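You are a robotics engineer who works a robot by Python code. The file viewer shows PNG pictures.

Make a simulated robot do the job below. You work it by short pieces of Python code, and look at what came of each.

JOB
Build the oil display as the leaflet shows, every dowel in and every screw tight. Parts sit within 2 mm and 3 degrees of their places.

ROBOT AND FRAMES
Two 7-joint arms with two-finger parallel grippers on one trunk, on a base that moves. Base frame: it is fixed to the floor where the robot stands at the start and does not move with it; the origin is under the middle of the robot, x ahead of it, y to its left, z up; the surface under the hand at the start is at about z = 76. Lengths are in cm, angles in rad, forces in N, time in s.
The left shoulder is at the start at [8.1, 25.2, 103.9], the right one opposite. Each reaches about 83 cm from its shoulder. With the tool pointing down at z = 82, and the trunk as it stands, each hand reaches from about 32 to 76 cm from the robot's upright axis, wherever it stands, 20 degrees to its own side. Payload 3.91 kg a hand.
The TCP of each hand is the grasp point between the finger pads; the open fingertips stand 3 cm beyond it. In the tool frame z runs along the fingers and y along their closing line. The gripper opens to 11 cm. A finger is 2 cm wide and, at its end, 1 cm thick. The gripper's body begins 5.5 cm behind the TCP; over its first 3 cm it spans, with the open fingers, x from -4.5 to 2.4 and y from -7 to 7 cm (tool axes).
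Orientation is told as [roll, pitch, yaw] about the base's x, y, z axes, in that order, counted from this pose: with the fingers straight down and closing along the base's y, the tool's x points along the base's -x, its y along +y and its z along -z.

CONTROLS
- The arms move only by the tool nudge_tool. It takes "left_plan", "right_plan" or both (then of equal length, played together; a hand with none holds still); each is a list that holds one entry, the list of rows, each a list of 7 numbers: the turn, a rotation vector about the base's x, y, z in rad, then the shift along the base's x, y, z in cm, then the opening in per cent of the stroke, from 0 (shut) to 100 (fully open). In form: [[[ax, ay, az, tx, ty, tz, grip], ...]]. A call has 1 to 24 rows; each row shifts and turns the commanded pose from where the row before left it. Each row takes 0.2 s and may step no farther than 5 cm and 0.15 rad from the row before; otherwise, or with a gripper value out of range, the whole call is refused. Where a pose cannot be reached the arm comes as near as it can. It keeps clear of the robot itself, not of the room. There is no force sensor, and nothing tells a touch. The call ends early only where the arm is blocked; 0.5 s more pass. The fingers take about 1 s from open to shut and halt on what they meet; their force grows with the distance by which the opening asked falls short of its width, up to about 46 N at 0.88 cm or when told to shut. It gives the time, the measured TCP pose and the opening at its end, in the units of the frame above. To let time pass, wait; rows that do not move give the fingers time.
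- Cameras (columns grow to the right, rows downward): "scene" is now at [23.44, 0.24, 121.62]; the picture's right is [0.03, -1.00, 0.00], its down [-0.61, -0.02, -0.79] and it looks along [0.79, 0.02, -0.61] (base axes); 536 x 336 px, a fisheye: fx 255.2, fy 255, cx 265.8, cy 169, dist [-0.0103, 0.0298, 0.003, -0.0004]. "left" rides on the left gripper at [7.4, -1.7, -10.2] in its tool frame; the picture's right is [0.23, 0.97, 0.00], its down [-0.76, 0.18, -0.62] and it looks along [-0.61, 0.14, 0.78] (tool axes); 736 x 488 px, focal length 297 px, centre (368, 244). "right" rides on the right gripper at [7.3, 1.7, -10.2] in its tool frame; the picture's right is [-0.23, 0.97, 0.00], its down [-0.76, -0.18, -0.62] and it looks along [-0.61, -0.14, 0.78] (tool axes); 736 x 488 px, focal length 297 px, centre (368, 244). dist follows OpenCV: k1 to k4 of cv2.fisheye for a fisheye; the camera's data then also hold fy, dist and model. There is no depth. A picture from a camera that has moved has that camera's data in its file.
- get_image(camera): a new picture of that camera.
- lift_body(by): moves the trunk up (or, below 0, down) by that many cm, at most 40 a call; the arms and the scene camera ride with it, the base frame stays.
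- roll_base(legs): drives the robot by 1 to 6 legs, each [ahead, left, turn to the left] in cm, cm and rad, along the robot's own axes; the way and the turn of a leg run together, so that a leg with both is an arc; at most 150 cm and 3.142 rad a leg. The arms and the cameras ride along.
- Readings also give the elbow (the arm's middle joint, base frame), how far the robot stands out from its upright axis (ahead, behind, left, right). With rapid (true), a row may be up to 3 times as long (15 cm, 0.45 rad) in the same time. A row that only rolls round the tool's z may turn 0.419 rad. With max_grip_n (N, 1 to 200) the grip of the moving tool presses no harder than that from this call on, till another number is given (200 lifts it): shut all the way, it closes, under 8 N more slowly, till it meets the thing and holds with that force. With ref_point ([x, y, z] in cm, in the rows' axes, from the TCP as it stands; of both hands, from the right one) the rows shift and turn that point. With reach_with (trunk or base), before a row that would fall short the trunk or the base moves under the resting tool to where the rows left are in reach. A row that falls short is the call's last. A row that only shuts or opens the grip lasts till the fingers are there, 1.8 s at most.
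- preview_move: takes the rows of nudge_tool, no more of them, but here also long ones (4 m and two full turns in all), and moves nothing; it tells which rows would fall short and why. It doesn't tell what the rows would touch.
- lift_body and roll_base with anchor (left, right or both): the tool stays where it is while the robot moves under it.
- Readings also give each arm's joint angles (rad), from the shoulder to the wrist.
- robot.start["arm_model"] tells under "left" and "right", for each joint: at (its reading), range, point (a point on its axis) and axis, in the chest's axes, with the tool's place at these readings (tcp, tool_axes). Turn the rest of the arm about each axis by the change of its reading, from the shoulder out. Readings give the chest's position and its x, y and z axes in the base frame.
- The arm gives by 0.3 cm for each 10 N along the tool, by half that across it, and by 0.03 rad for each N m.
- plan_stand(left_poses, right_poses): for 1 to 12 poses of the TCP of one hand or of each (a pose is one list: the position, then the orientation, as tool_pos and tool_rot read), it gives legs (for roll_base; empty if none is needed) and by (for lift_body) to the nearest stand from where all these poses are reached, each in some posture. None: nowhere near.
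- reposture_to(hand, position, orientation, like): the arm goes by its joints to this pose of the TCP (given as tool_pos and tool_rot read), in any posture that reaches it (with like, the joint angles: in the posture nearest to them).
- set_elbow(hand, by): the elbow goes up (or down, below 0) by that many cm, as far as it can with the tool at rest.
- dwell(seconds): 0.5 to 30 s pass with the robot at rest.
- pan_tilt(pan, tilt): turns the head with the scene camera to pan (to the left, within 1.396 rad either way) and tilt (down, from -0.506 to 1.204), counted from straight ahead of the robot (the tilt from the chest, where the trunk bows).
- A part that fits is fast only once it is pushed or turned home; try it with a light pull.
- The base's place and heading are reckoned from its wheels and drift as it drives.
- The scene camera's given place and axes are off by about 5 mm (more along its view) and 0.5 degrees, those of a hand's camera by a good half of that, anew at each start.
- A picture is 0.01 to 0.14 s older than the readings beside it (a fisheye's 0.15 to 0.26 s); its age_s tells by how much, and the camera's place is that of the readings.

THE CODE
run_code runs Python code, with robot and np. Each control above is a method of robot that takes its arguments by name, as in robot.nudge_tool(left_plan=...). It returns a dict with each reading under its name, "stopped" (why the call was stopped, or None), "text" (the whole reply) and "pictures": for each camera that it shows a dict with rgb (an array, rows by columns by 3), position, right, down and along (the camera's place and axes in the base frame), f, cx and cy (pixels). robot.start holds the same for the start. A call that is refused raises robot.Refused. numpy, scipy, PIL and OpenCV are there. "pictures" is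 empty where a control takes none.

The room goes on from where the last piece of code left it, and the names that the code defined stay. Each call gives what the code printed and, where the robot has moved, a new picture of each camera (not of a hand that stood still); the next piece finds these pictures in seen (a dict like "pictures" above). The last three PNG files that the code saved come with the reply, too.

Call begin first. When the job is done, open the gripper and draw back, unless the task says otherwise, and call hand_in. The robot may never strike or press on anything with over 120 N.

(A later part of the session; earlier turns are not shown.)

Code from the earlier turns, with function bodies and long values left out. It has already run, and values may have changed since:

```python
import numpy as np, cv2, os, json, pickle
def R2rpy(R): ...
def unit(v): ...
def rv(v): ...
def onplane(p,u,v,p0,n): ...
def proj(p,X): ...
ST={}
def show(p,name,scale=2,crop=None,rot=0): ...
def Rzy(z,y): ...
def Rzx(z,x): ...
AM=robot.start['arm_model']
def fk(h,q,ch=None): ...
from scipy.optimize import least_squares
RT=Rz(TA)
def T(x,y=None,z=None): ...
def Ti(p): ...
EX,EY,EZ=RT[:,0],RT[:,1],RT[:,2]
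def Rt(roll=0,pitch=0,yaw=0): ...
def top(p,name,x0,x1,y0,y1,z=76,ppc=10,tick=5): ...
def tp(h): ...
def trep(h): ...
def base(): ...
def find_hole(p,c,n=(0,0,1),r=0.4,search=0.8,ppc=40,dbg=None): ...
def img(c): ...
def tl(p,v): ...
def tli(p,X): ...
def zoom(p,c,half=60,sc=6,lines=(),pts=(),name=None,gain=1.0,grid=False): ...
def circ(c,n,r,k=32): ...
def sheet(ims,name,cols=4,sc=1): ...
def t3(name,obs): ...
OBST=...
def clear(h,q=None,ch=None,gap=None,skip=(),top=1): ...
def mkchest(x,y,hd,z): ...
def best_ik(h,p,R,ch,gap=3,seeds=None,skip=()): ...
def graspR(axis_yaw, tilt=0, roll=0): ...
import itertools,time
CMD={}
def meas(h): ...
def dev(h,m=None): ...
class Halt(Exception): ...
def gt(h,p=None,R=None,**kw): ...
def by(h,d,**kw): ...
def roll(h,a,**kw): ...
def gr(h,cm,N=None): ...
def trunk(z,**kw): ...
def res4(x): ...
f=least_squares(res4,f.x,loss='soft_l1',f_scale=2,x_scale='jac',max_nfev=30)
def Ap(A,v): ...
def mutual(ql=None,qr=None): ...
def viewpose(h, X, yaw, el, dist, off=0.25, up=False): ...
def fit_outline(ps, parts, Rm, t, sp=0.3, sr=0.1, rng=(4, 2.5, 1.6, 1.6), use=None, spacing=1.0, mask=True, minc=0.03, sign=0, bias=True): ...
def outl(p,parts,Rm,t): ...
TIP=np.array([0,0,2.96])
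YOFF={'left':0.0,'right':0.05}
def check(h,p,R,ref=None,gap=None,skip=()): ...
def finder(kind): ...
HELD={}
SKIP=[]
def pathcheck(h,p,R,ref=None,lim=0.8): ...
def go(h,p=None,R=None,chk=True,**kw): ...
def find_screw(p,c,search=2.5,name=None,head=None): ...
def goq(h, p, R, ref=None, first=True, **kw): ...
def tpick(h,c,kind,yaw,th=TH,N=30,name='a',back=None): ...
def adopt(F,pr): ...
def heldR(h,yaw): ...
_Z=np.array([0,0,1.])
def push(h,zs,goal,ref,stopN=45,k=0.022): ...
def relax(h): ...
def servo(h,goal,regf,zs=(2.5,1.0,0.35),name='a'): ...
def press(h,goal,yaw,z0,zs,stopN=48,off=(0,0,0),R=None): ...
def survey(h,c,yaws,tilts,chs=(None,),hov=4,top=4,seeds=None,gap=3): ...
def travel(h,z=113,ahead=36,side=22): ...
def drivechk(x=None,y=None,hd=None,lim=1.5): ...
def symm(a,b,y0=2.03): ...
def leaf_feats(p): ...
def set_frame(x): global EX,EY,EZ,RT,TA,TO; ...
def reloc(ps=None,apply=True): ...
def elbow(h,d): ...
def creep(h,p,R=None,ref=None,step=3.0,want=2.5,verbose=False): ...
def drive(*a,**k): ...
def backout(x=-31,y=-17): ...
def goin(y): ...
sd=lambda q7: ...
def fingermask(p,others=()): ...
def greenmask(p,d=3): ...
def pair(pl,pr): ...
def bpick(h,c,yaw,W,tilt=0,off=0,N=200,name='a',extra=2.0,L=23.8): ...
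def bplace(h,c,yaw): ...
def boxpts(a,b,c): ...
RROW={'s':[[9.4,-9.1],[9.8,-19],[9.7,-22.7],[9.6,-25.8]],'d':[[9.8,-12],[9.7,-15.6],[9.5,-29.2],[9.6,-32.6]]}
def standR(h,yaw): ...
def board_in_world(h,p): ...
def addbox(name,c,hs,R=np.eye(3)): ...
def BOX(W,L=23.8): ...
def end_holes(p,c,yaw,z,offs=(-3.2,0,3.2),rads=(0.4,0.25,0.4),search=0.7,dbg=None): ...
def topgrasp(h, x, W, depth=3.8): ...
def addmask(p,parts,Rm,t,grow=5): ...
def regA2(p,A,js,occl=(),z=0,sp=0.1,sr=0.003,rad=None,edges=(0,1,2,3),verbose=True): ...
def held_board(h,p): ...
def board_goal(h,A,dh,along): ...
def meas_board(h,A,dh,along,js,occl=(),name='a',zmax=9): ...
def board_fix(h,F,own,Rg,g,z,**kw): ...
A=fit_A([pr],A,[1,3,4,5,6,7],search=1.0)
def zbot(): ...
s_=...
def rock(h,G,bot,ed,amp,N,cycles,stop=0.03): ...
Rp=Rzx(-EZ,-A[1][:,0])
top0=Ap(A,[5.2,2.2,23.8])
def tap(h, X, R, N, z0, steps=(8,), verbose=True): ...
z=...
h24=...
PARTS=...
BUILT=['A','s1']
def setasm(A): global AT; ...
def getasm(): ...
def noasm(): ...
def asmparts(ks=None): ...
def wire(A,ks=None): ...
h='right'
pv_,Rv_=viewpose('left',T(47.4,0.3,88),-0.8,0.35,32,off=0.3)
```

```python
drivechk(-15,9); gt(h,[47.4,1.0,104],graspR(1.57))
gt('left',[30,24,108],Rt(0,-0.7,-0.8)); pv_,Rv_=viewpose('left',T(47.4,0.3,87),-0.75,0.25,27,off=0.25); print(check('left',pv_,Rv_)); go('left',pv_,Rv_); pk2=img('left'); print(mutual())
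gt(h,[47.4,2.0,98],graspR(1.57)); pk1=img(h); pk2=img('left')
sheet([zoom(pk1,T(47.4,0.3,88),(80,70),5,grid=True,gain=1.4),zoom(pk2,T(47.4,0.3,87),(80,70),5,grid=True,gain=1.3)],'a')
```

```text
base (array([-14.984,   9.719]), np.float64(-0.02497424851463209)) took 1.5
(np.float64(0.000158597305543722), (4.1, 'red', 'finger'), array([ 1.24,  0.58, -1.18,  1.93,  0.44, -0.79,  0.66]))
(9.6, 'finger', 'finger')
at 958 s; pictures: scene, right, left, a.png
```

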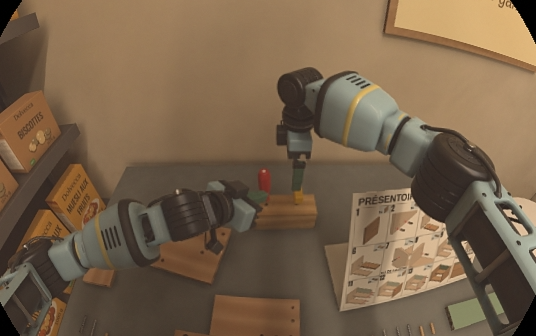

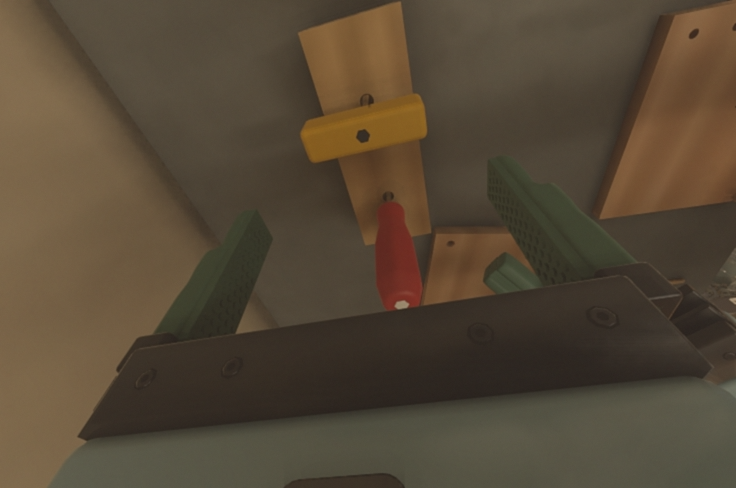

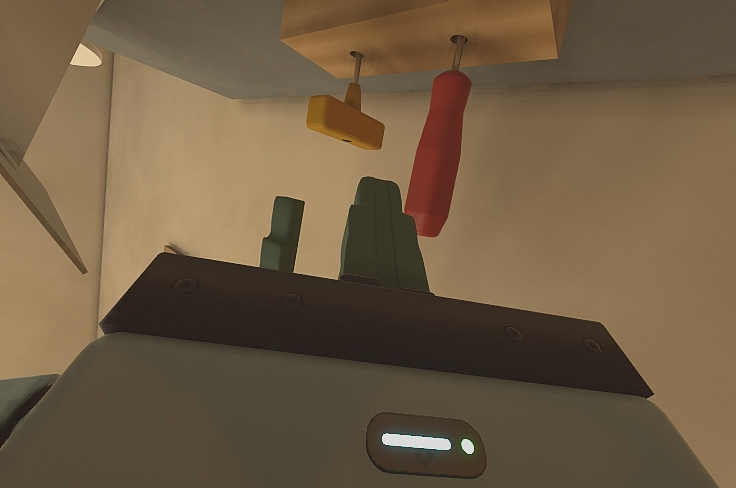

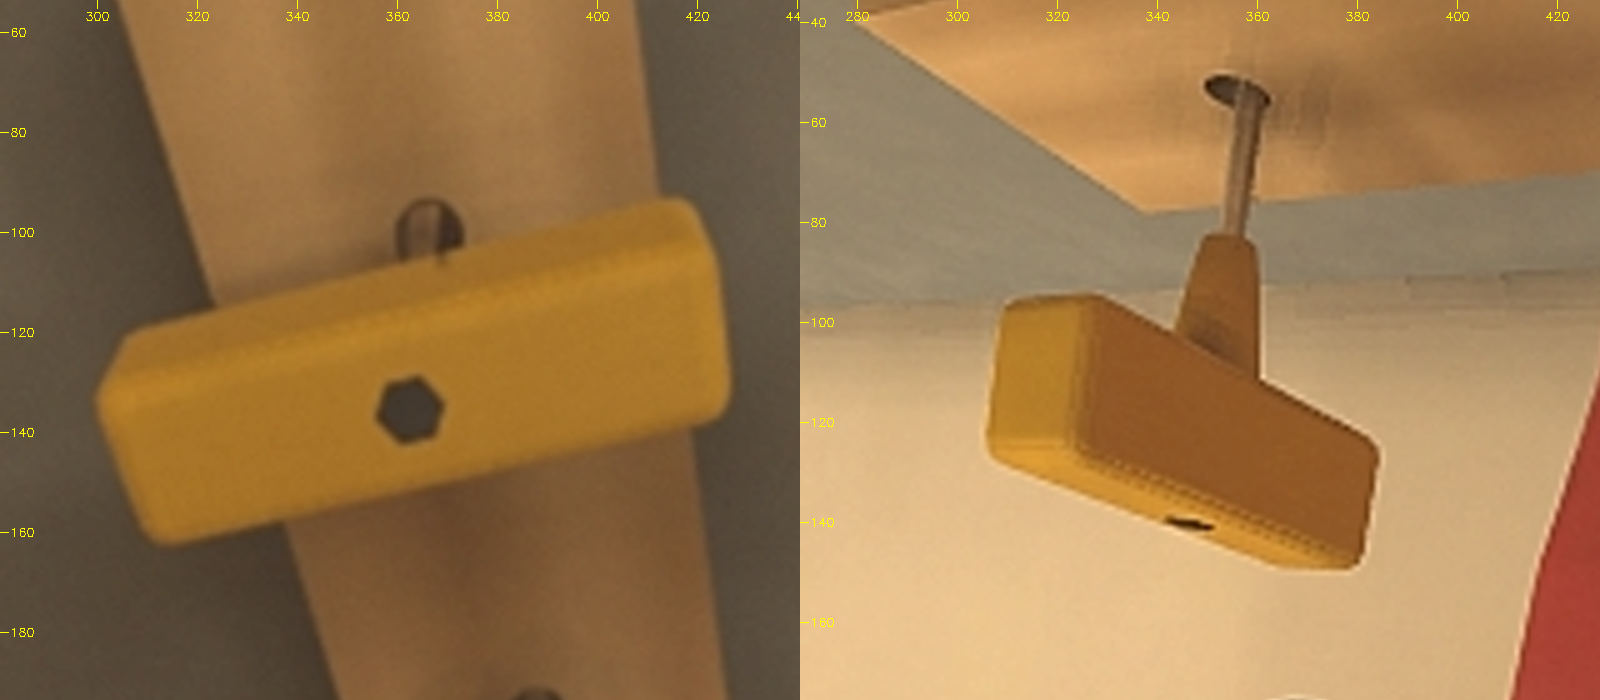

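```python
KT=t3('top',[(pk1,362.4,135.6),(pk2,346.3,140.4)]); KH=t3('hole',[(pk1,366.3,100.3),(pk2,355.8,53.6)])
def rbox(a,b,z0,z1,r):
    P=[]
    for s1,s2,s3 in itertools.product((-1,1),repeat=3):
        c=np.array([s1*(a-r),s2*(b-r),(z0+z1)/2+s3*((z1-z0)/2-r)])
        for v in ([1,0,0],[0,1,0],[0,0,1],[1,1,0],[1,0,1],[0,1,1],[1,1,1]): P.append(c+r*unit(v)*[s1,s2,s3])
    return np.array(P)
def keyparts(hl=4.0,hw=1.0,hh=2.4,L=7.0,r=0.3):
    # origin: centre of the handle's top; x along the handle; z up
    return [rbox(hl,hw,-hh,0,r),np.vstack([circ([0,0,-hh],_Z,0.66,16),circ([0,0,-hh-2.0],_Z,0.42,16)]),np.vstack([circ([0,0,-hh-2.0],_Z,0.215,12),circ([0,0,-L],_Z,0.215,12)])]
pk1,pk2=pair(pk2,pk1)[::-1]
best=[]
for hl,hw,hh in itertools.product((3.9,4.0,4.1),(1.0,1.1),(2.2,2.4,2.6)):
    F=fit_outline([pk1,pk2],keyparts(hl,hw,hh),Rzx(unit(KT-KH),EX),KT,sp=0.1,sr=0.05,spacing=2,use=lambda k,X:X[2]>-6.3,bias=False,rng=(3,2)); best.append((F['med'],hl,hw,hh,F))
best.sort(key=lambda b:b[0]); print([b[:4] for b in best[:4]]); F=best[0][4]; print(Ti(F['t']),RT.T@F['R'])
sheet([zoom(p,T(47.4,0.3,87.5),(80,70),5,outl(p,keyparts(*best[0][1:4]),F['R'],F['t']),gain=1.4) for p in (pk1,pk2)],'a')
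```

```text
top [47.404  0.519 89.668] [1.11, 0.78]
hole [47.079  0.168 83.049] [0.85, 0.79]
[(0.18867514998838494, 4.0, 1.1, 2.4), (0.19057002267664874, 4.1, 1.1, 2.4), (0.22798016866962342, 4.1, 1.0, 2.6), (0.2430962732143262, 3.9, 1.1, 2.6)]
[47.304  0.408 89.66 ] [[ 1.     0.001  0.023]
 [ 0.     0.999 -0.032]
 [-0.023  0.032  0.999]]
at 958 s; pictures: a.png
```

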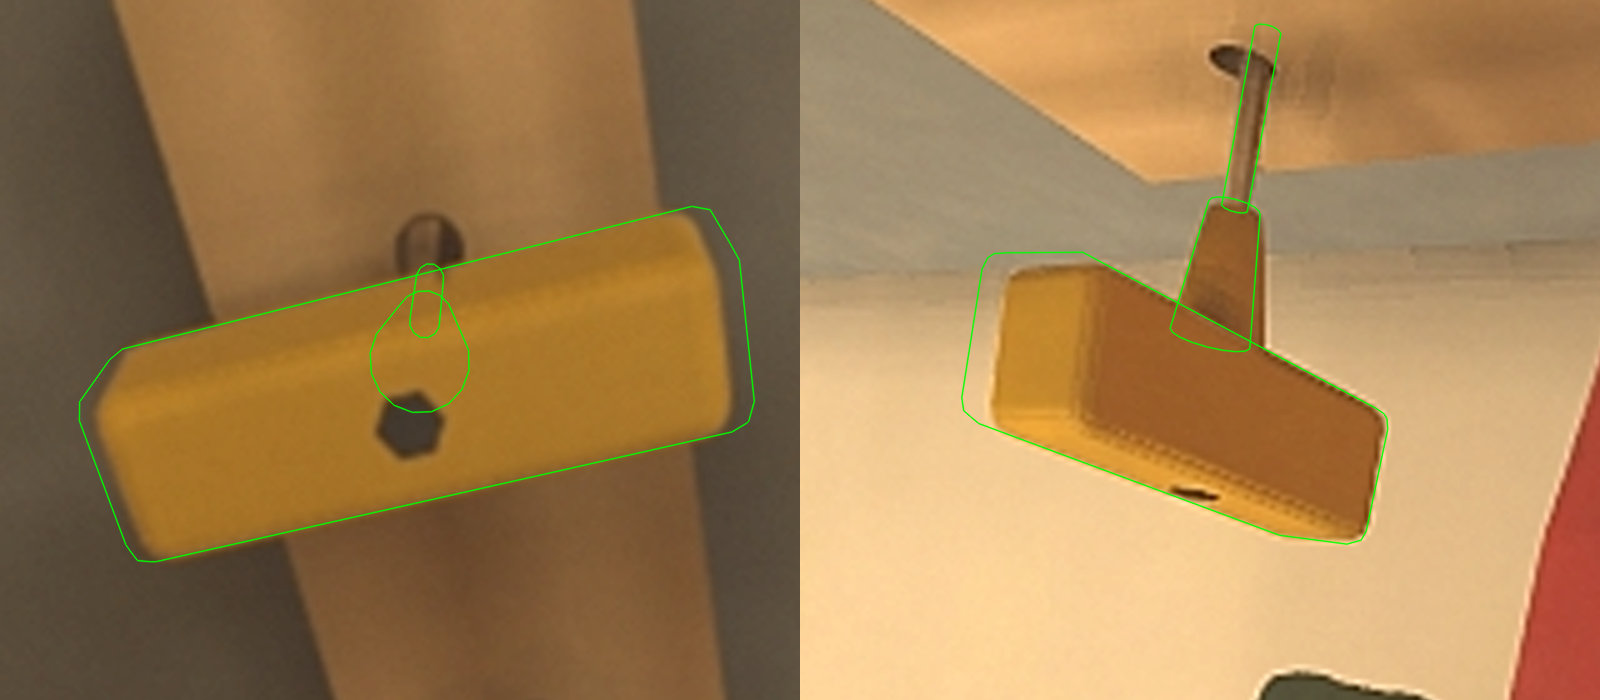

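```python
KP=lambda L=7.0:keyparts(3.75,1.1,2.4,L)
F=fit_outline([pk1,pk2],KP(),Rzx(unit(KT-KH),EX),KT,sp=0.1,sr=0.05,spacing=2,use=lambda k,X:X[2]>-6.3,bias=False,rng=(4,3,2)); print(Ti(F['t']),RT.T@F['R'],F['med'])
KEY0=(Ti(F['t']),RT.T@F['R'])
by('left',[-3,4,1])
Rk=Rzy(-F['R'][:,2],-F['R'][:,0]); print(R2rpy(RT.T@Rk)); kref=np.array([0,YOFF[h],-0.5])
SKIP[:]=['key']; print(check(h,F['t'],Rk,kref,gap=9.5,skip=SKIP))
gr(h,9.8); go(h,F['t']+[0,0,5],Rk,ref=kref); go(h,F['t'],Rk,ref=kref,step=1.5); print(clear(h,skip=SKIP,top=2))
gr(h,7.9,N=200); print(gr(h,0)); pa,pb=pair(img('left'),img(h))
go(h,CMD[h][0]+F['R'][:,2]*3,step=1); print(dev(h)); by(h,[0,0,5],step=1.5); go(h,None,graspR(1.57)); pl,pr=pair(img('left'),img(h))
sheet([zoom(p,tl(pr,[0,0,7]),(70,90),4.5,grid=True,gain=1.4) for p in (pl,pr)],'a')
```

```text
[47.334  0.418 89.663] [[ 1.    -0.001  0.023]
 [ 0.002  1.    -0.025]
 [-0.023  0.025  0.999]] 0.20069817111771052
[ 0.023 -0.025  1.572]
(np.float64(6.345206018523184e-06), (2.3, 'leaflet', 'elbow'), array([ 1.74,  0.09, -1.53,  0.76,  1.45, -1.45, -0.92]))
[(2.3, 'leaflet', 'elbow'), (2.5, 'red', 'body')]
7.51
(array([0.095, 0.03 , 0.038]), array([ 0.001, -0.   , -0.002]))
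at 967 s; pictures: scene, right, left, a.png
```

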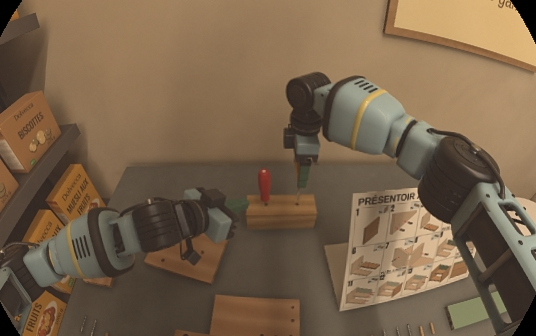

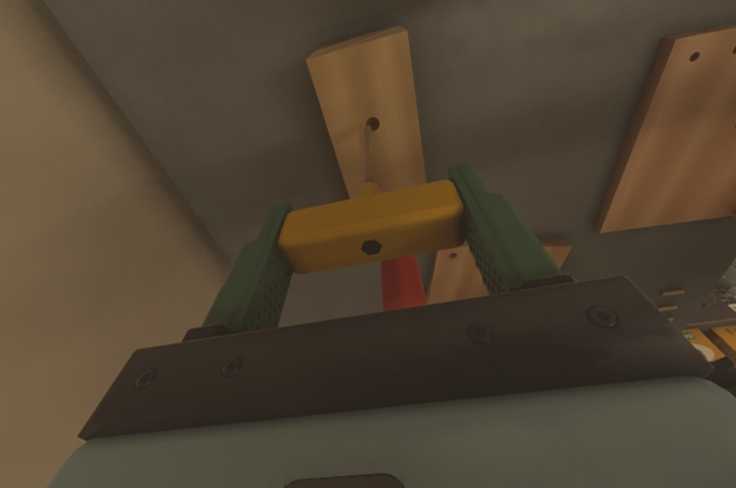

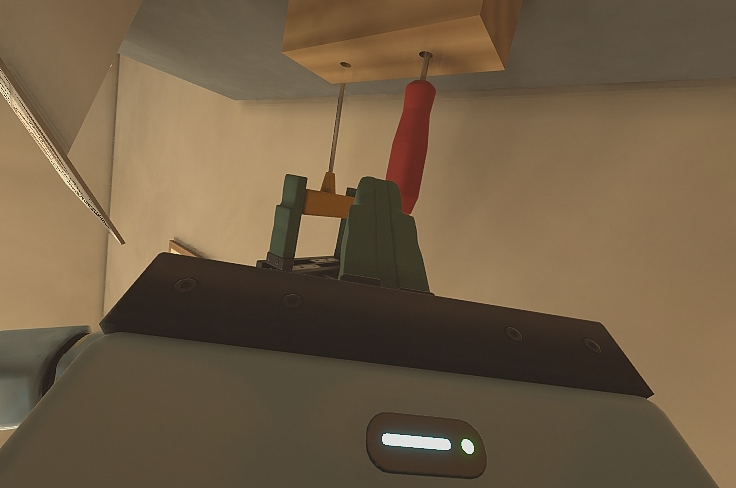

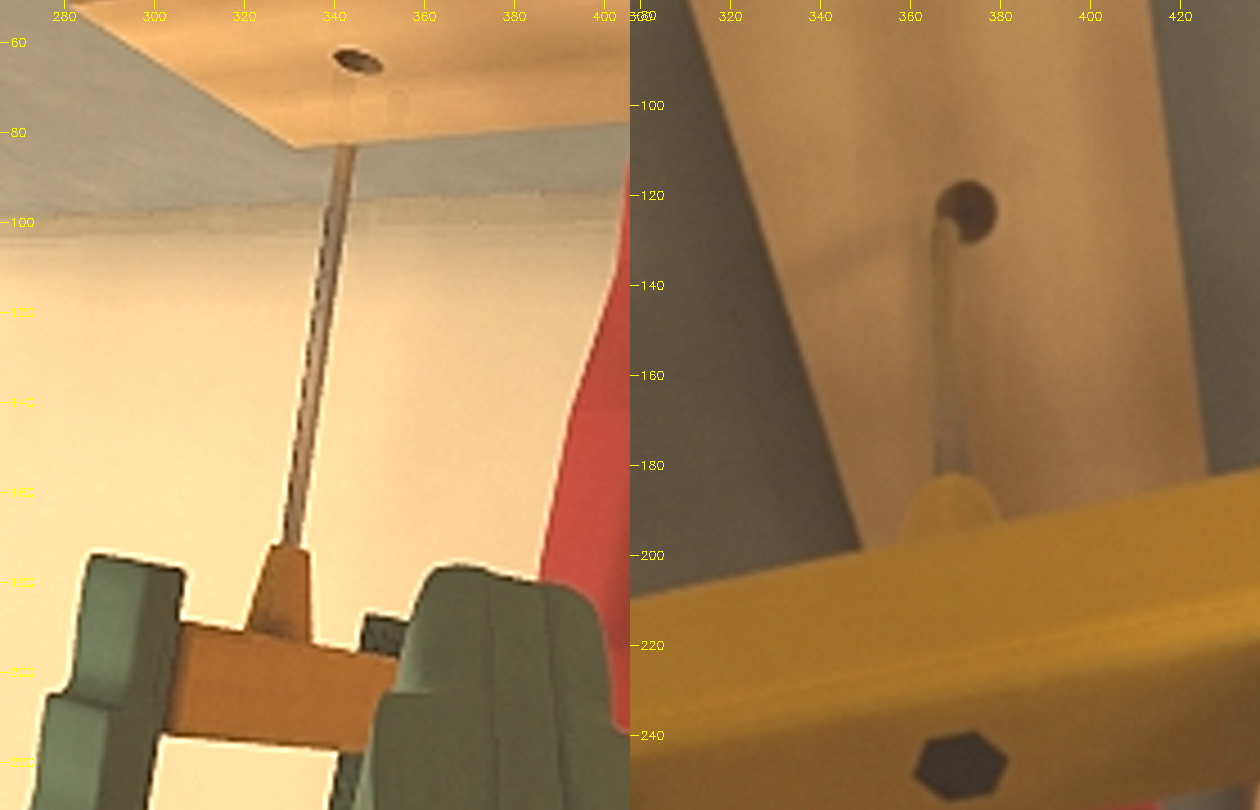

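```python
gt(h,[42,0,101.5]); pl,pr=pair(img('left'),img(h))
def key_model(p,L=13.4):
    Rm=p['tR']@np.array([[0,-1,0],[-1,0,0],[0,0,-1.]]); return Rm,tl(p,kref)
res=[]
for L in (13.0,13.2,13.4,13.6):
    Rm,t=key_model(pr); F=fit_outline([pl,pr],KP(L),Rm,t,sp=[0.03,0.1,0.1],sr=[0.02,0.006,0.01],spacing=1,rng=(3,2,1.6)); res.append(F)
    print(L,tli(pr,F['t']),tli(pr,F['t']-F['R'][:,2]*L),F['x'].round(3),F['n'],round(F['med'],3))
F=res[2]
sheet([zoom(p,F['t']-F['R'][:,2]*12.5,(24,30),12,outl(p,KP(13.4),F['R'],F['t'])[2:],grid=True,gain=1.4) for p in (pl,pr)],'a')
```

```text
13.0 [-0.062 -0.061 -0.339] [ 0.34   0.065 12.654] [ 0.111  0.062 -0.161 -0.031  0.01   0.005 -0.129 -0.851] [274, 384] 0.212
13.2 [-0.067 -0.06  -0.332] [ 0.342  0.069 12.861] [ 0.11   0.067 -0.168 -0.031  0.01   0.005 -0.129 -0.825] [274, 387] 0.217
13.4 [-0.065 -0.061 -0.335] [ 0.351  0.07  13.058] [ 0.111  0.065 -0.165 -0.031  0.01   0.006 -0.131 -0.838] [278, 385] 0.216
13.6 [-0.07  -0.059 -0.328] [ 0.356  0.074 13.264] [ 0.109  0.07  -0.172 -0.031  0.01   0.006 -0.132 -0.81 ] [276, 385] 0.218
at 967 s; pictures: scene, right, a.png
```

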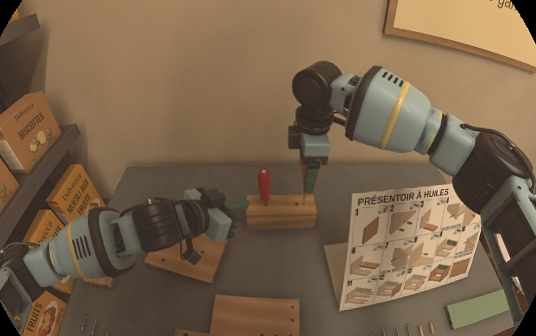

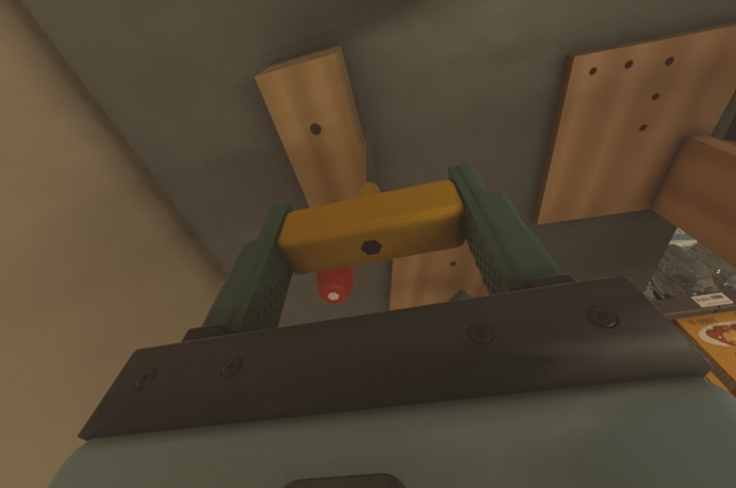

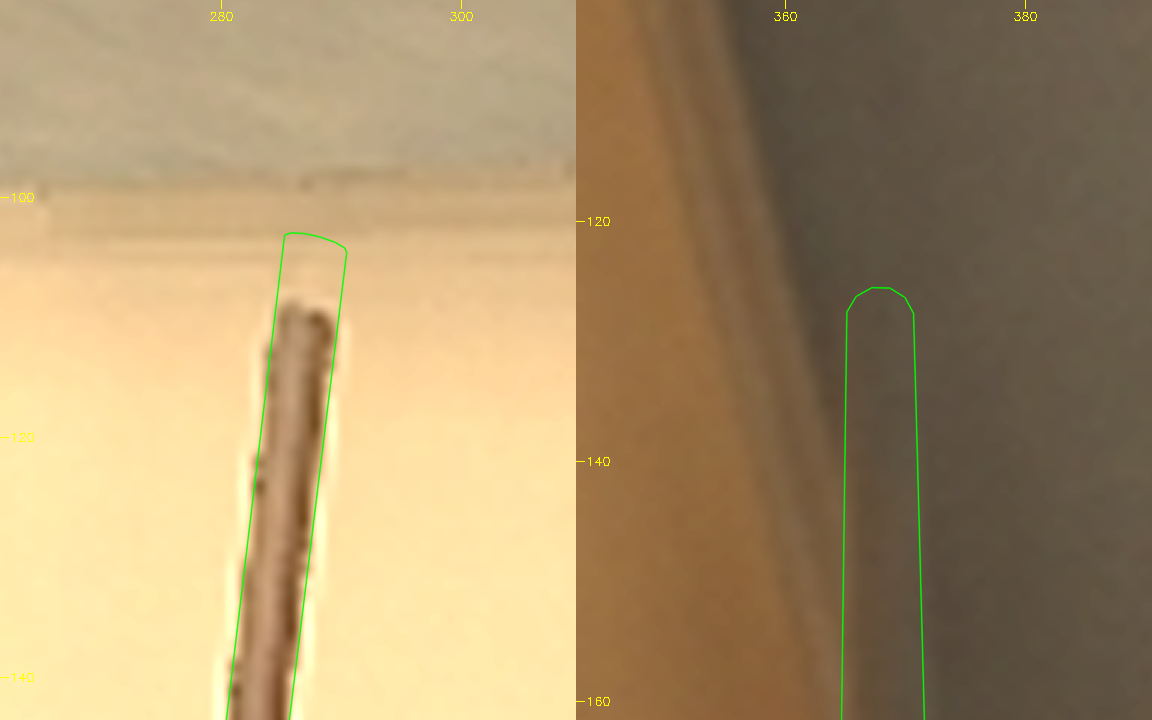

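```python
def shaft_tip(p,X,axis,r=0.215,show_=None,sign=0):
    Rm=Rzx(axis,EX); P=[np.vstack([circ([0,0,0],_Z,r,12),circ([0,0,7],_Z,r,12)])]
    F=fit_outline([p],P,Rm,X,sp=0.5,sr=0.01,spacing=0.7,rng=(6,3,2,1.5),use=lambda k,X:X[2]<5,bias=False,minc=0.012,sign=sign)
    if show_ is not None: show_.append(zoom(p,F['t']+axis*1.0,(20,28),8,outl(p,P,F['R'],F['t']),gain=1.4))
    return proj(p,F['t'])
gt(h,[40,2,103]); zs=[]; O=[]; tipK=np.array([0.34,0.065,12.55])
for k in range(4):
    pr=img(h); pl=img('left'); uv=shaft_tip(pl,tl(pr,tipK),EZ,show_=zs); O.append((pl,uv,pr['tR'],pr['tp']))
    if k<3: roll(h,np.pi/2*0.999)
def f(x): return np.concatenate([proj(pl,x[3:6]+R_@[x[0],x[1],12.55]+O[0][3])-uv for pl,uv,R_,_ in O]+[x[3:6]/0.3*0.1])
s_=least_squares(f,np.zeros(6)); print(s_.x,s_.fun.round(2)); print([Ti(o[3]) for o in O])
gt(h,[46,4,103]); roll(h,-1.5*np.pi*0.999); pr=img(h); uv=shaft_tip(pr,tl(pr,tipK),EZ,show_=zs); print(uv,tli(pr,onplane(pr,*uv,tl(pr,tipK),EZ)))
sheet(zs,'a',5)
```

```text
time: 973.3
left_tool_pos: [91.24, -3.0, 95.9]
left_tool_rot: [0.004, -1.07, -1.163]
left_finger_gap: 0.02
left_joint angles: [1.246, 0.733, -1.22, 2.084, 0.433, -0.78, 0.738]
left_elbow: [84.42, 43.14, 102.81]
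right_tool_pos: [89.81, -16.59, 103.13]
right_tool_rot: [-0.01, 0.0, -2.751]
right_finger
Traceback (most recent call last):
  File "code108", line 10, in <module>
    if k<3: roll(h,np.pi/2*0.999)
            ~~~~^^^^^^^^^^^^^^^^^
Halt
at 973 s; pictures: scene, right
```

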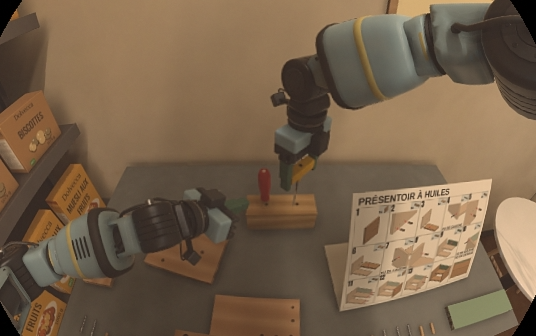

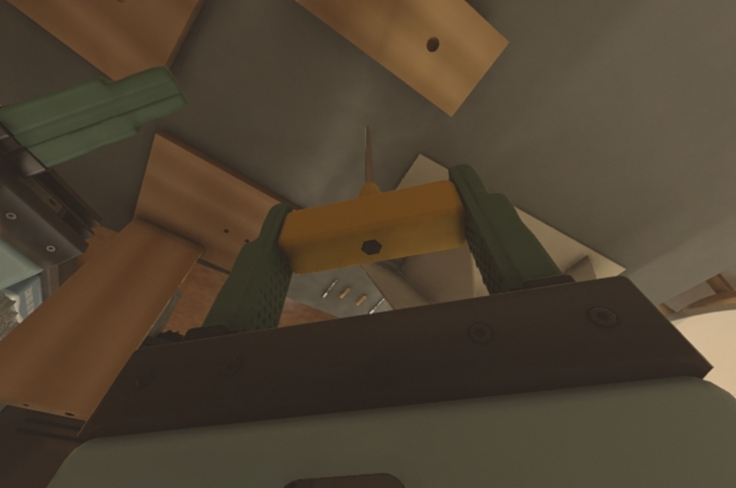

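```python
trep(h); pr=img(h); uv=shaft_tip(pr,tl(pr,tipK),EZ,show_=zs); print(uv,tli(pr,onplane(pr,*uv,tl(pr,tipK),EZ)))
def f(x): return np.concatenate([proj(pl,x[3:6]+R_@[x[0],x[1],12.55]+O[0][3])-uv for pl,uv,R_,_ in O]+[x[3:6]/0.3*0.1])
s_=least_squares(f,np.zeros(6)); print(s_.x,s_.fun.round(2)); print([Ti(o[3]) for o in O])
roll(h,-(1.57-tp(h)[1][2])); trep(h); print(clear(h,skip=SKIP))
gt(h,[46.5,2,101],graspR(1.57)); pr=img(h); uv=shaft_tip(pr,tl(pr,tipK),EZ,show_=zs); print(uv,tli(pr,onplane(pr,*uv,tl(pr,tipK),EZ)))
sheet(zs,'a',5)
```

```text
right T [ 40.196   1.81  103.13 ] [-0.01   0.    -2.345] gap 7.51 q [2.543, -0.014, -2.552, 1.323, 2.597, -1.021, 3.011] elb [ 18.044 -14.289 135.87 ] t 973.3
[367.819 128.095] [ 0.525  0.107 12.549]
[ 0.552  0.078  1.176  0.02   0.019 -0.017] [-0.16  0.4   0.15 -0.11  0.   -0.29  0.01  0.01 -0.01]
[array([ 40.088,   2.025, 103.045]), array([ 40.021,   1.964, 103.089]), array([ 40.029,   1.951, 103.1  ])]
right T [ 40.223   1.951 103.2  ] [ 0.011 -0.013  1.566] gap 7.51 q [2.183, 0.262, -1.868, 1.326, 1.878, -1.405, -0.581] elb [ 21.4   -22.272 126.45 ] t 975.8
(7.4, 'red', 'finger')
[367.844 130.731] [ 0.34   0.065 12.55 ]
at 977 s; pictures: scene, right, a.png
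```

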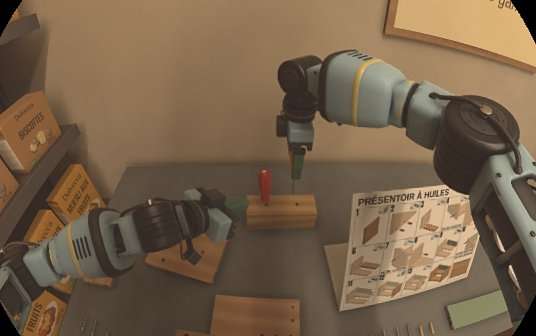

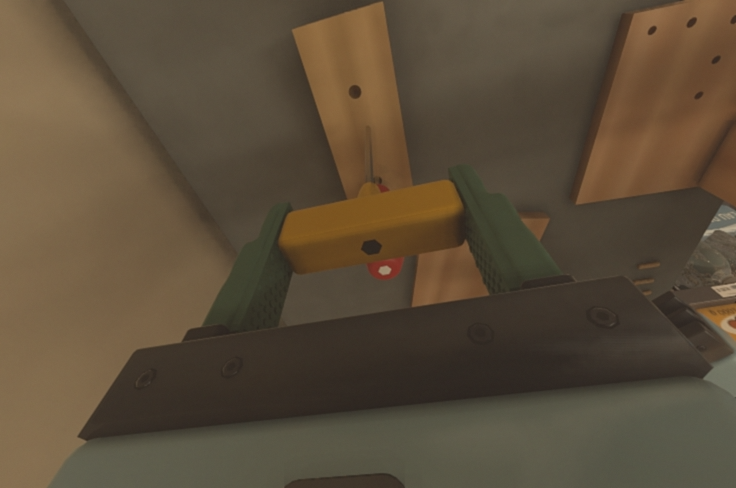

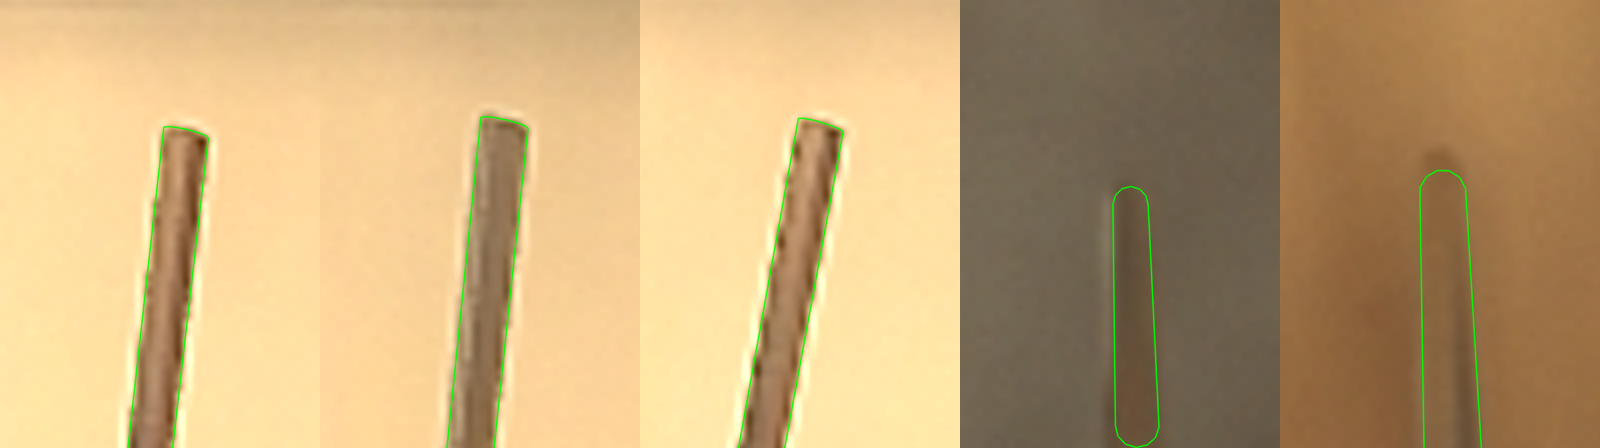

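```python
h25=r'''
KL=12.9
def keyR(h,yaw):
    # tool pose at this heading with the held key exactly upright
    R=graspR(yaw); v=R@HELD[h]['ut']; w=np.cross(v,-EZ); return rv(w)@R
def key_back(h='right'):
    tip=HELD[h]['tip']; R=keyR(h,1.57); SKIP[:]=['key']
    gt(h,[47.1,0.1,92],R,ref=tip); gt(h,[47.1,-0.1,86],ref=tip); p=img(h); d=find_hole(p,T(47.1,0.1,83.05),r=0.5,search=0.9); X=d['X']; print('hole',Ti(X),round(d['r'],2),round(d['score'],2))
    if abs(d['r']-0.5)>0.08: raise Halt()
    go(h,X+[0,0,0.6],ref=tip); o=push(h,[-1,-3,-5,-6.0,-6.4],X,tip,6,k=0.03)
    if o[-1][1]>-5.8: raise Halt()
    relax(h); gr(h,8.0); gr(h,9.8); by(h,[0,0,6],step=2); by(h,[0,0,6]); SKIP[:]=[]; HELD.pop(h)
'''
open('h25.py','w').write(h25); exec(h25)
top_=np.array([-0.062,0.05,-0.34]); tipK=np.array([0.54,0.09,12.55]); HELD[h]=dict(kind='key',tip=tipK,ut=unit(tipK-top_))
key_back(); pr=img(h); pl=img('left'); sheet([zoom(p,T(47.4,0.3,87.5),(70,60),4,gain=1.3) for p in (pr,pl)],'a')
```

```text
hole [47.123  0.13  83.05 ] 0.52 0.54
  cmd -1.00 at -1.05  -1 N [-0.05  0.02];  cmd -3.00 at -2.92  2 N [0.06 0.1 ];  cmd -5.00 at -5.01  0 N [ 0.07 -0.02];  cmd -6.00 at -6.06  -1 N [0.05 0.09];  cmd -6.40 at -6.42  0 N [-0.04  0.07];
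at 985 s; pictures: scene, right, a.png
```

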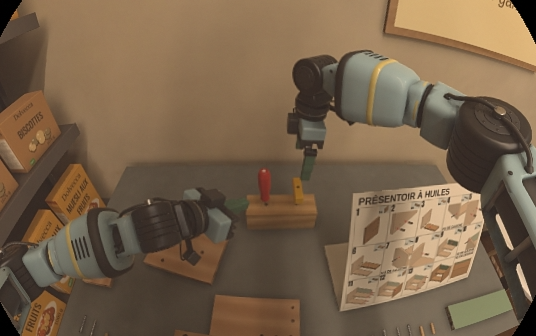

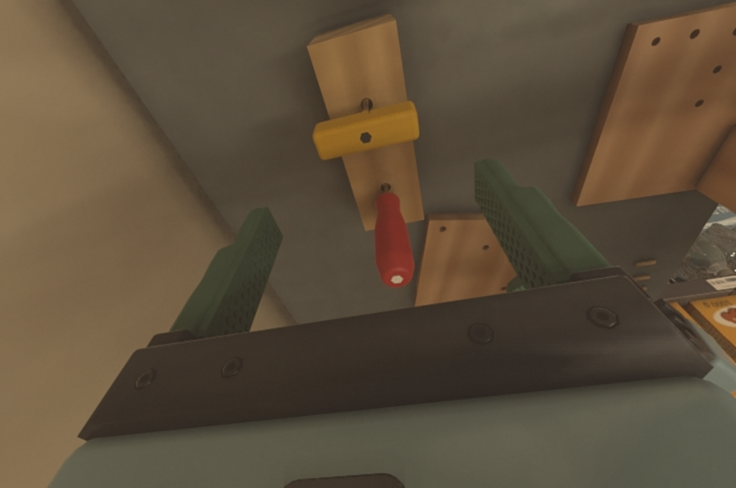

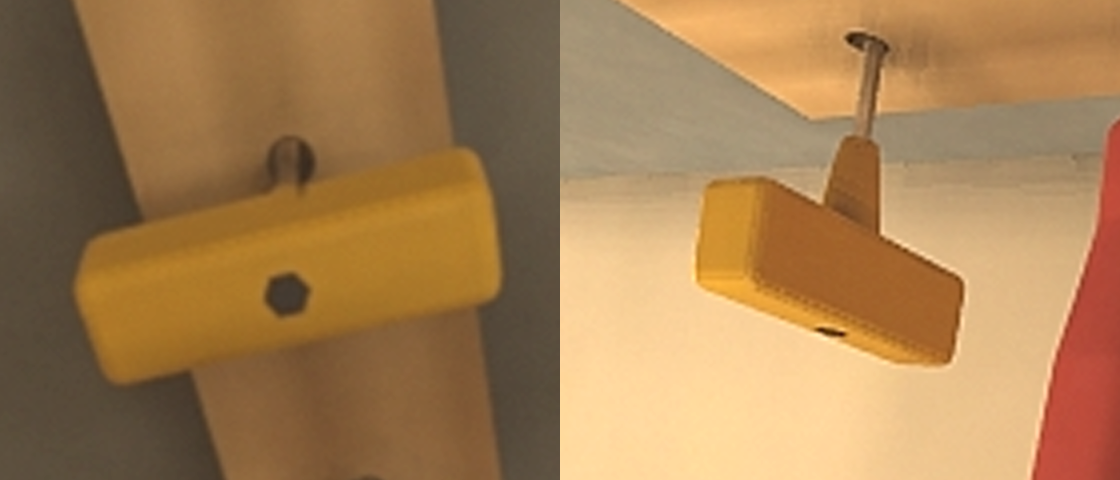

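```python
import glob
for h in ('left','right'): trep(h)
print(base(),Ti(ST['chest position']))
ps=img('scene'); show(ps,'a',2)
pl,pr=img('left'),img('right'); sheet([pl,pr],'b')
print([k for k in ST]); print(AT); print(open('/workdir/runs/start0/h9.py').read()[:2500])
print(glob.glob('*.png'))
```

```text
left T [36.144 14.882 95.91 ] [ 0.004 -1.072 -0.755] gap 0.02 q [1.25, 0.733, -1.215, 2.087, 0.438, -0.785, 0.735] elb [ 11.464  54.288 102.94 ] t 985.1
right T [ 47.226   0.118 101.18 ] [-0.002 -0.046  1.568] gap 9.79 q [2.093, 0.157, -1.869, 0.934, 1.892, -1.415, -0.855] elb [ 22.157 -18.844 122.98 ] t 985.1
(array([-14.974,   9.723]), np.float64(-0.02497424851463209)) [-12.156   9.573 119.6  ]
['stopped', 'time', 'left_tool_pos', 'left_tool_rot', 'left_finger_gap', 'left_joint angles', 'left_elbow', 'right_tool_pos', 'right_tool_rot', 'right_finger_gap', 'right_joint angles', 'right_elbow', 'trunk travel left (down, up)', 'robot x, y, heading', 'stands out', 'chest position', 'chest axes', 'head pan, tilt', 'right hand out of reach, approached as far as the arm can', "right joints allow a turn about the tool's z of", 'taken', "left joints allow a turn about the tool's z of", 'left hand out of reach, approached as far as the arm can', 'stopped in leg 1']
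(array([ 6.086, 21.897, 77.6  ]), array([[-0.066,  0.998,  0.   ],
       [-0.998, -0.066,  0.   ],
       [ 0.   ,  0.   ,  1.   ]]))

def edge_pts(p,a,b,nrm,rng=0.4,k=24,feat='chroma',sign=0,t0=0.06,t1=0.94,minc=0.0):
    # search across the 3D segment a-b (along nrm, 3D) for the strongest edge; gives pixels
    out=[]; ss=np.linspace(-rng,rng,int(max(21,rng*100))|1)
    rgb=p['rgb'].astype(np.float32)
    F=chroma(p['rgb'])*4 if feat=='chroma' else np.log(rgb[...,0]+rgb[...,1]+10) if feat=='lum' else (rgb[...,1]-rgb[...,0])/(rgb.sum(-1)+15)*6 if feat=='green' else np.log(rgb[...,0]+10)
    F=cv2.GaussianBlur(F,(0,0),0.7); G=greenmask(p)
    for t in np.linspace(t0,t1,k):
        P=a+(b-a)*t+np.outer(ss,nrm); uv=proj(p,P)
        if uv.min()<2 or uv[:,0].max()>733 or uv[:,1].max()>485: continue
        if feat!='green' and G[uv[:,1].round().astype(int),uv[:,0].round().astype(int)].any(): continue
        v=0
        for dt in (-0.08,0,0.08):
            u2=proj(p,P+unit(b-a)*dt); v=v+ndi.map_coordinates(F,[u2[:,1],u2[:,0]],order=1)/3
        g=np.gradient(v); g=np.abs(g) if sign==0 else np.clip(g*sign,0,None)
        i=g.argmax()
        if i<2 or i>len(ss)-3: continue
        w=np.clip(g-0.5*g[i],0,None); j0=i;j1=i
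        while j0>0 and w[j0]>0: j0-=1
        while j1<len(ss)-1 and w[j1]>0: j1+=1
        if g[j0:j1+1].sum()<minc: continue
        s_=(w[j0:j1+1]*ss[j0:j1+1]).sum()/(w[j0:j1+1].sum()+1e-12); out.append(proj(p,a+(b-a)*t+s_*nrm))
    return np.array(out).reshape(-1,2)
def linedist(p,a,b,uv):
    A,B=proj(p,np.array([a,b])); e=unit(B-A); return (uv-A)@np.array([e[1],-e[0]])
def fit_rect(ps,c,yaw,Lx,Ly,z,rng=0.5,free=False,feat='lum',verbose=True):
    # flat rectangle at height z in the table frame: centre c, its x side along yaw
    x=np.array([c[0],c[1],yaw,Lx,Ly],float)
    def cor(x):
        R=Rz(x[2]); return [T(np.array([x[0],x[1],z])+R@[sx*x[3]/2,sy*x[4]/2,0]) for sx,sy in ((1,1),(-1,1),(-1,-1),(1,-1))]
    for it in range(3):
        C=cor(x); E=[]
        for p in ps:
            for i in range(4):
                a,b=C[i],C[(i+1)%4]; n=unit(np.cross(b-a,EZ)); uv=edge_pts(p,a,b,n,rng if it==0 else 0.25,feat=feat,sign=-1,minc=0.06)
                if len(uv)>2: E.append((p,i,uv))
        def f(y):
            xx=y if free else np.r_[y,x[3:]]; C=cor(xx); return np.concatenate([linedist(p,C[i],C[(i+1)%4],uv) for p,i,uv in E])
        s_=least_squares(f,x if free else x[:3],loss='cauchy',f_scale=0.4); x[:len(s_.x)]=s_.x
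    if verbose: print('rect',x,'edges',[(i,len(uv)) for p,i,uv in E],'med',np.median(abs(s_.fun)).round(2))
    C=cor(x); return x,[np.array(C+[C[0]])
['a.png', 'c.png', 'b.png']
at 985 s; pictures: a.png, b.png
```

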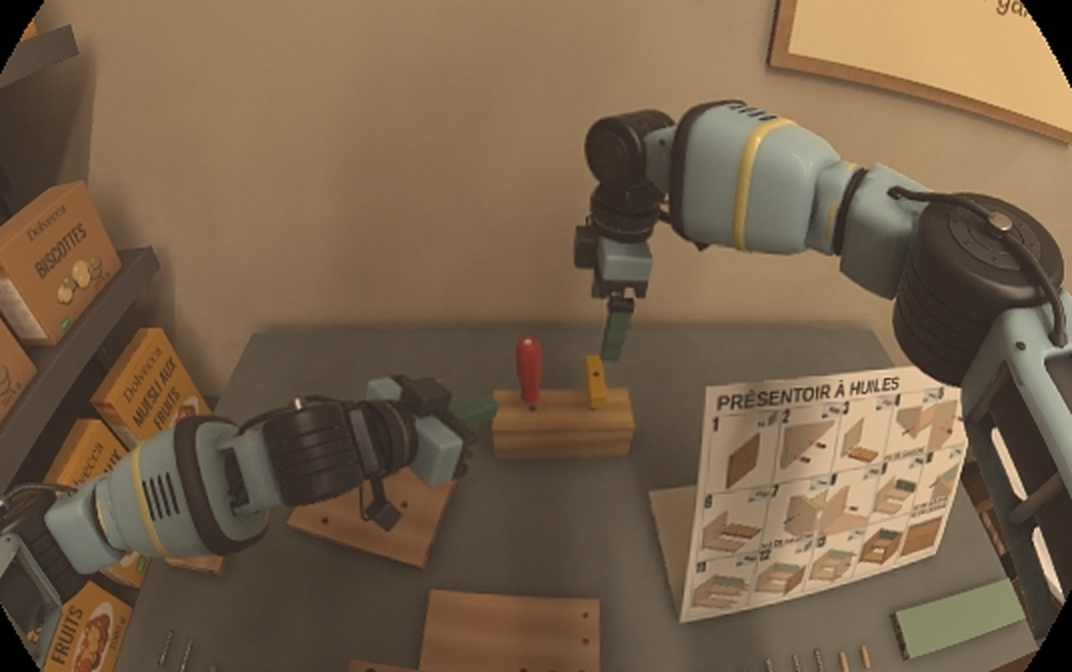

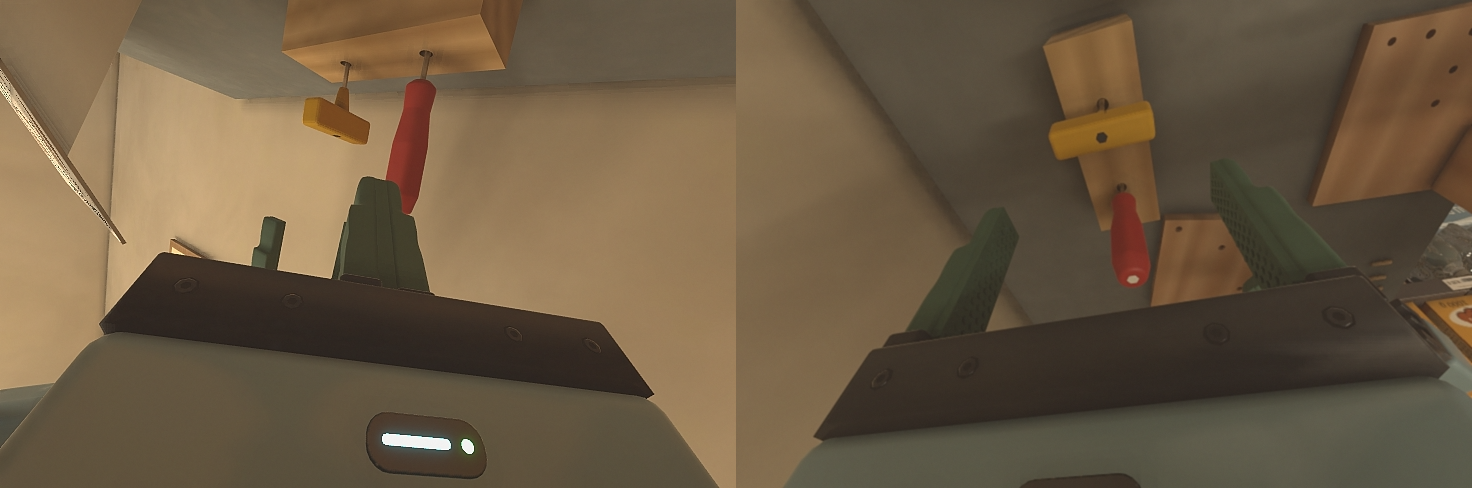

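```python
SKIP[:]=[]
print(list(OBST))
travel('right'); travel('left')
for h in ('left','right'): trep(h)
print(AM['left']['range'], ST['stands out'])
A=getasm()
def flipR(A,up=True):
    return Rzx(A[1][:,0],A[1][:,2]*(1 if up else -1))
for bx,by_,cz in ((-15,9,119.6),(-20,5,119.6),(-25,5,112.6),(-30,0,112.6),(-43,5,112.6)):
    ch=mkchest(bx,by_,0,cz); print('base',bx,by_,cz,'sh',Ti(fk('left',ST['left_joint angles'],ch)[2][1]).round(1))
    for nm,p,R in (('grasp',Ap(A,[4.6,2.2,8]),flipR(A)),('flipped',T(22,17,92),flipR(A,False))):
        o=best_ik('left',p,R,ch,skip=['s1','A'],seeds=([1.25,0.73,-1.2,2.0,0.44,-0.8,0.7],[1.25,0.73,-1.2,2.0,0.44,-0.8,-2],[0.5,0.6,-0.5,1.5,0.4,-0.8,2],[1.25,0.73,-1.2,2.0,-1,0.8,0]))
        print('  ',nm,o and (o[0],o[1].round(2)))
```

```text
['leaflet', 'gusset', 'wall', 'store', 'block', 'red', 'key', 'table', 'A', 's1']
left T [ 21.598  30.866 113.15 ] [-0.006 -0.356 -0.02 ] gap 0.02 q [2.009, 0.976, -1.148, 2.436, 1.606, -1.803, 1.429] elb [ 11.487  60.056 121.76 ] t 992.7
right T [ 20.6   -13.146 113.13 ] [ 0.    -0.354 -0.021] gap 9.79 q [2.66, 1.0, -1.855, 2.445, 1.717, -1.44, 1.408] elb [  4.508 -42.455 131.39 ] t 992.7
[[-1.15192, 2.96706], [-0.40143, 2.56563], [-2.56563, 2.56563], [0.03491, 2.51327], [-2.86234, 2.86234], [-2.00713, 2.00713], [-3.00197, 3.00197]] [38.6, 28.0, 58.4, 58.6]
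base -15 9 119.6 sh [-10.8  34.2 118.9]
   grasp ((4.2, 'table', 'wrist'), array([ 0.9 ,  1.01, -1.59,  2.03, -0.08,  0.58, -2.53]))
   flipped ((5.0, 'table', 'cam'), array([ 1.32,  0.91, -1.67,  1.85,  0.03,  0.69,  0.88]))
base -20 5 119.6 sh [-15.8  30.2 118.9]
   grasp ((4.0, 'table', 'wrist'), array([ 0.98,  1.04, -1.57,  1.9 , -0.08,  0.75, -2.44]))
   flipped ((5.0, 'table', 'cam'), array([ 1.36,  0.91, -1.63,  1.66,  0.  ,  0.88,  0.96]))
base -25 5 112.6 sh [-18.3  30.2 111.6]
   grasp ((3.7, 'table', 'wrist'), array([ 1.25,  1.12, -1.5 ,  2.05, -0.12,  0.69, -2.23]))
   flipped ((5.0, 'table', 'cam'), array([ 1.07,  0.78, -0.76,  1.72,  2.46, -1.01, -1.49]))
base -30 0 112.6 sh [-23.3  25.2 111.6]
   grasp ((3.6, 'table', 'wrist'), array([ 1.29,  1.14, -1.45,  1.86, -0.12,  0.9 , -2.15]))
   flipped ((5.0, 'table', 'cam'), array([ 1.66,  0.91, -1.55,  1.46, -0.04,  1.08,  1.2 ]))
base -43 5 112.6 sh [-36.3  30.2 111.6]
   grasp ((3.5, 'table', 'wrist'), array([ 1.52,  0.78, -1.52,  1.4 , -0.08,  1.01, -2.04]))
   flipped ((5.0, 'table', 'cam'), array([ 1.76,  0.37, -1.6 ,  0.59,  0.01,  1.42,  1.25]))
at 993 s; pictures: scene, right, left
```

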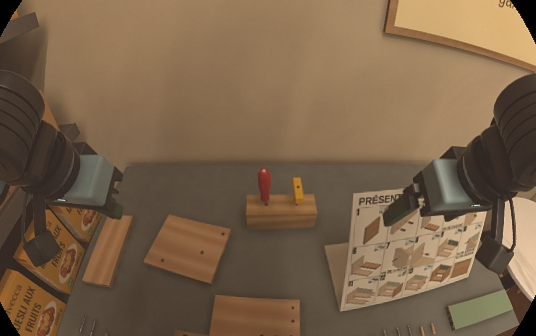

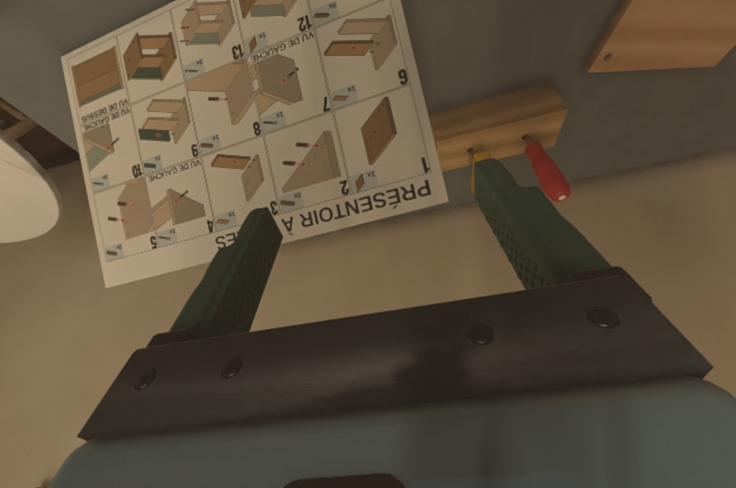

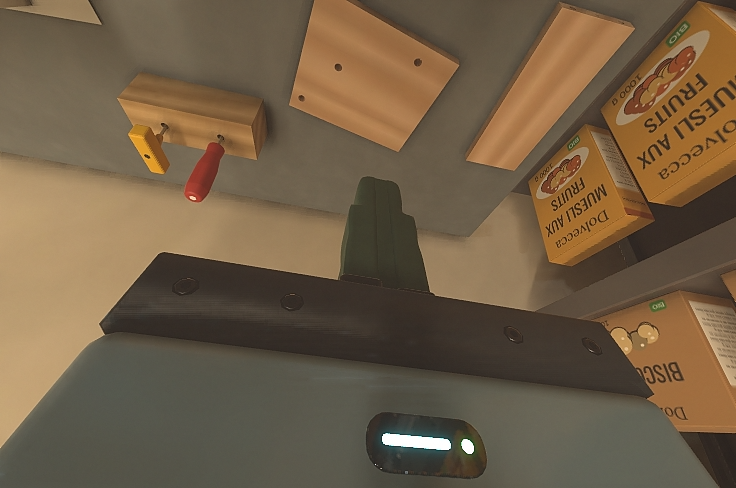

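```python
drivechk(-15,5); drivechk(-43,5); trunk(112.6); reloc()
for h in ('left','right'): trep(h)
print(RROW)
p=img('right'); top(p,'a',2,20,-40,5,ppc=20)
```

```text
base (array([-14.74 ,   4.696]), np.float64(-0.015974248514632083)) took 1.7
base (array([-43.748,   5.048]), np.float64(-0.01197424851463208)) took 2.3
chest [-38.301   5.343 111.94 ]
reloc [0.241 0.348 0.005] 508 med 0.22
left T [ -6.764  26.688 105.97 ] [-0.007 -0.355 -0.023] gap 0.02 q [1.925, 0.881, -0.838, 2.48, 1.632, -2.009, 1.492] elb [-12.68   54.495 109.48 ] t 998.1
right T [ -7.92  -17.251 106.03 ] [ 0.002 -0.352 -0.021] gap 9.79 q [2.143, 0.97, -1.07, 2.492, 1.682, -1.855, 1.501] elb [-16.731 -46.188 113.96 ] t 998.1
{'s': [[9.4, -9.1], [9.8, -19], [9.7, -22.7], [9.6, -25.8]], 'd': [[9.8, -12], [9.7, -15.6], [9.5, -29.2], [9.6, -32.6]]}
at 998 s; pictures: scene, right, left, a.png
```

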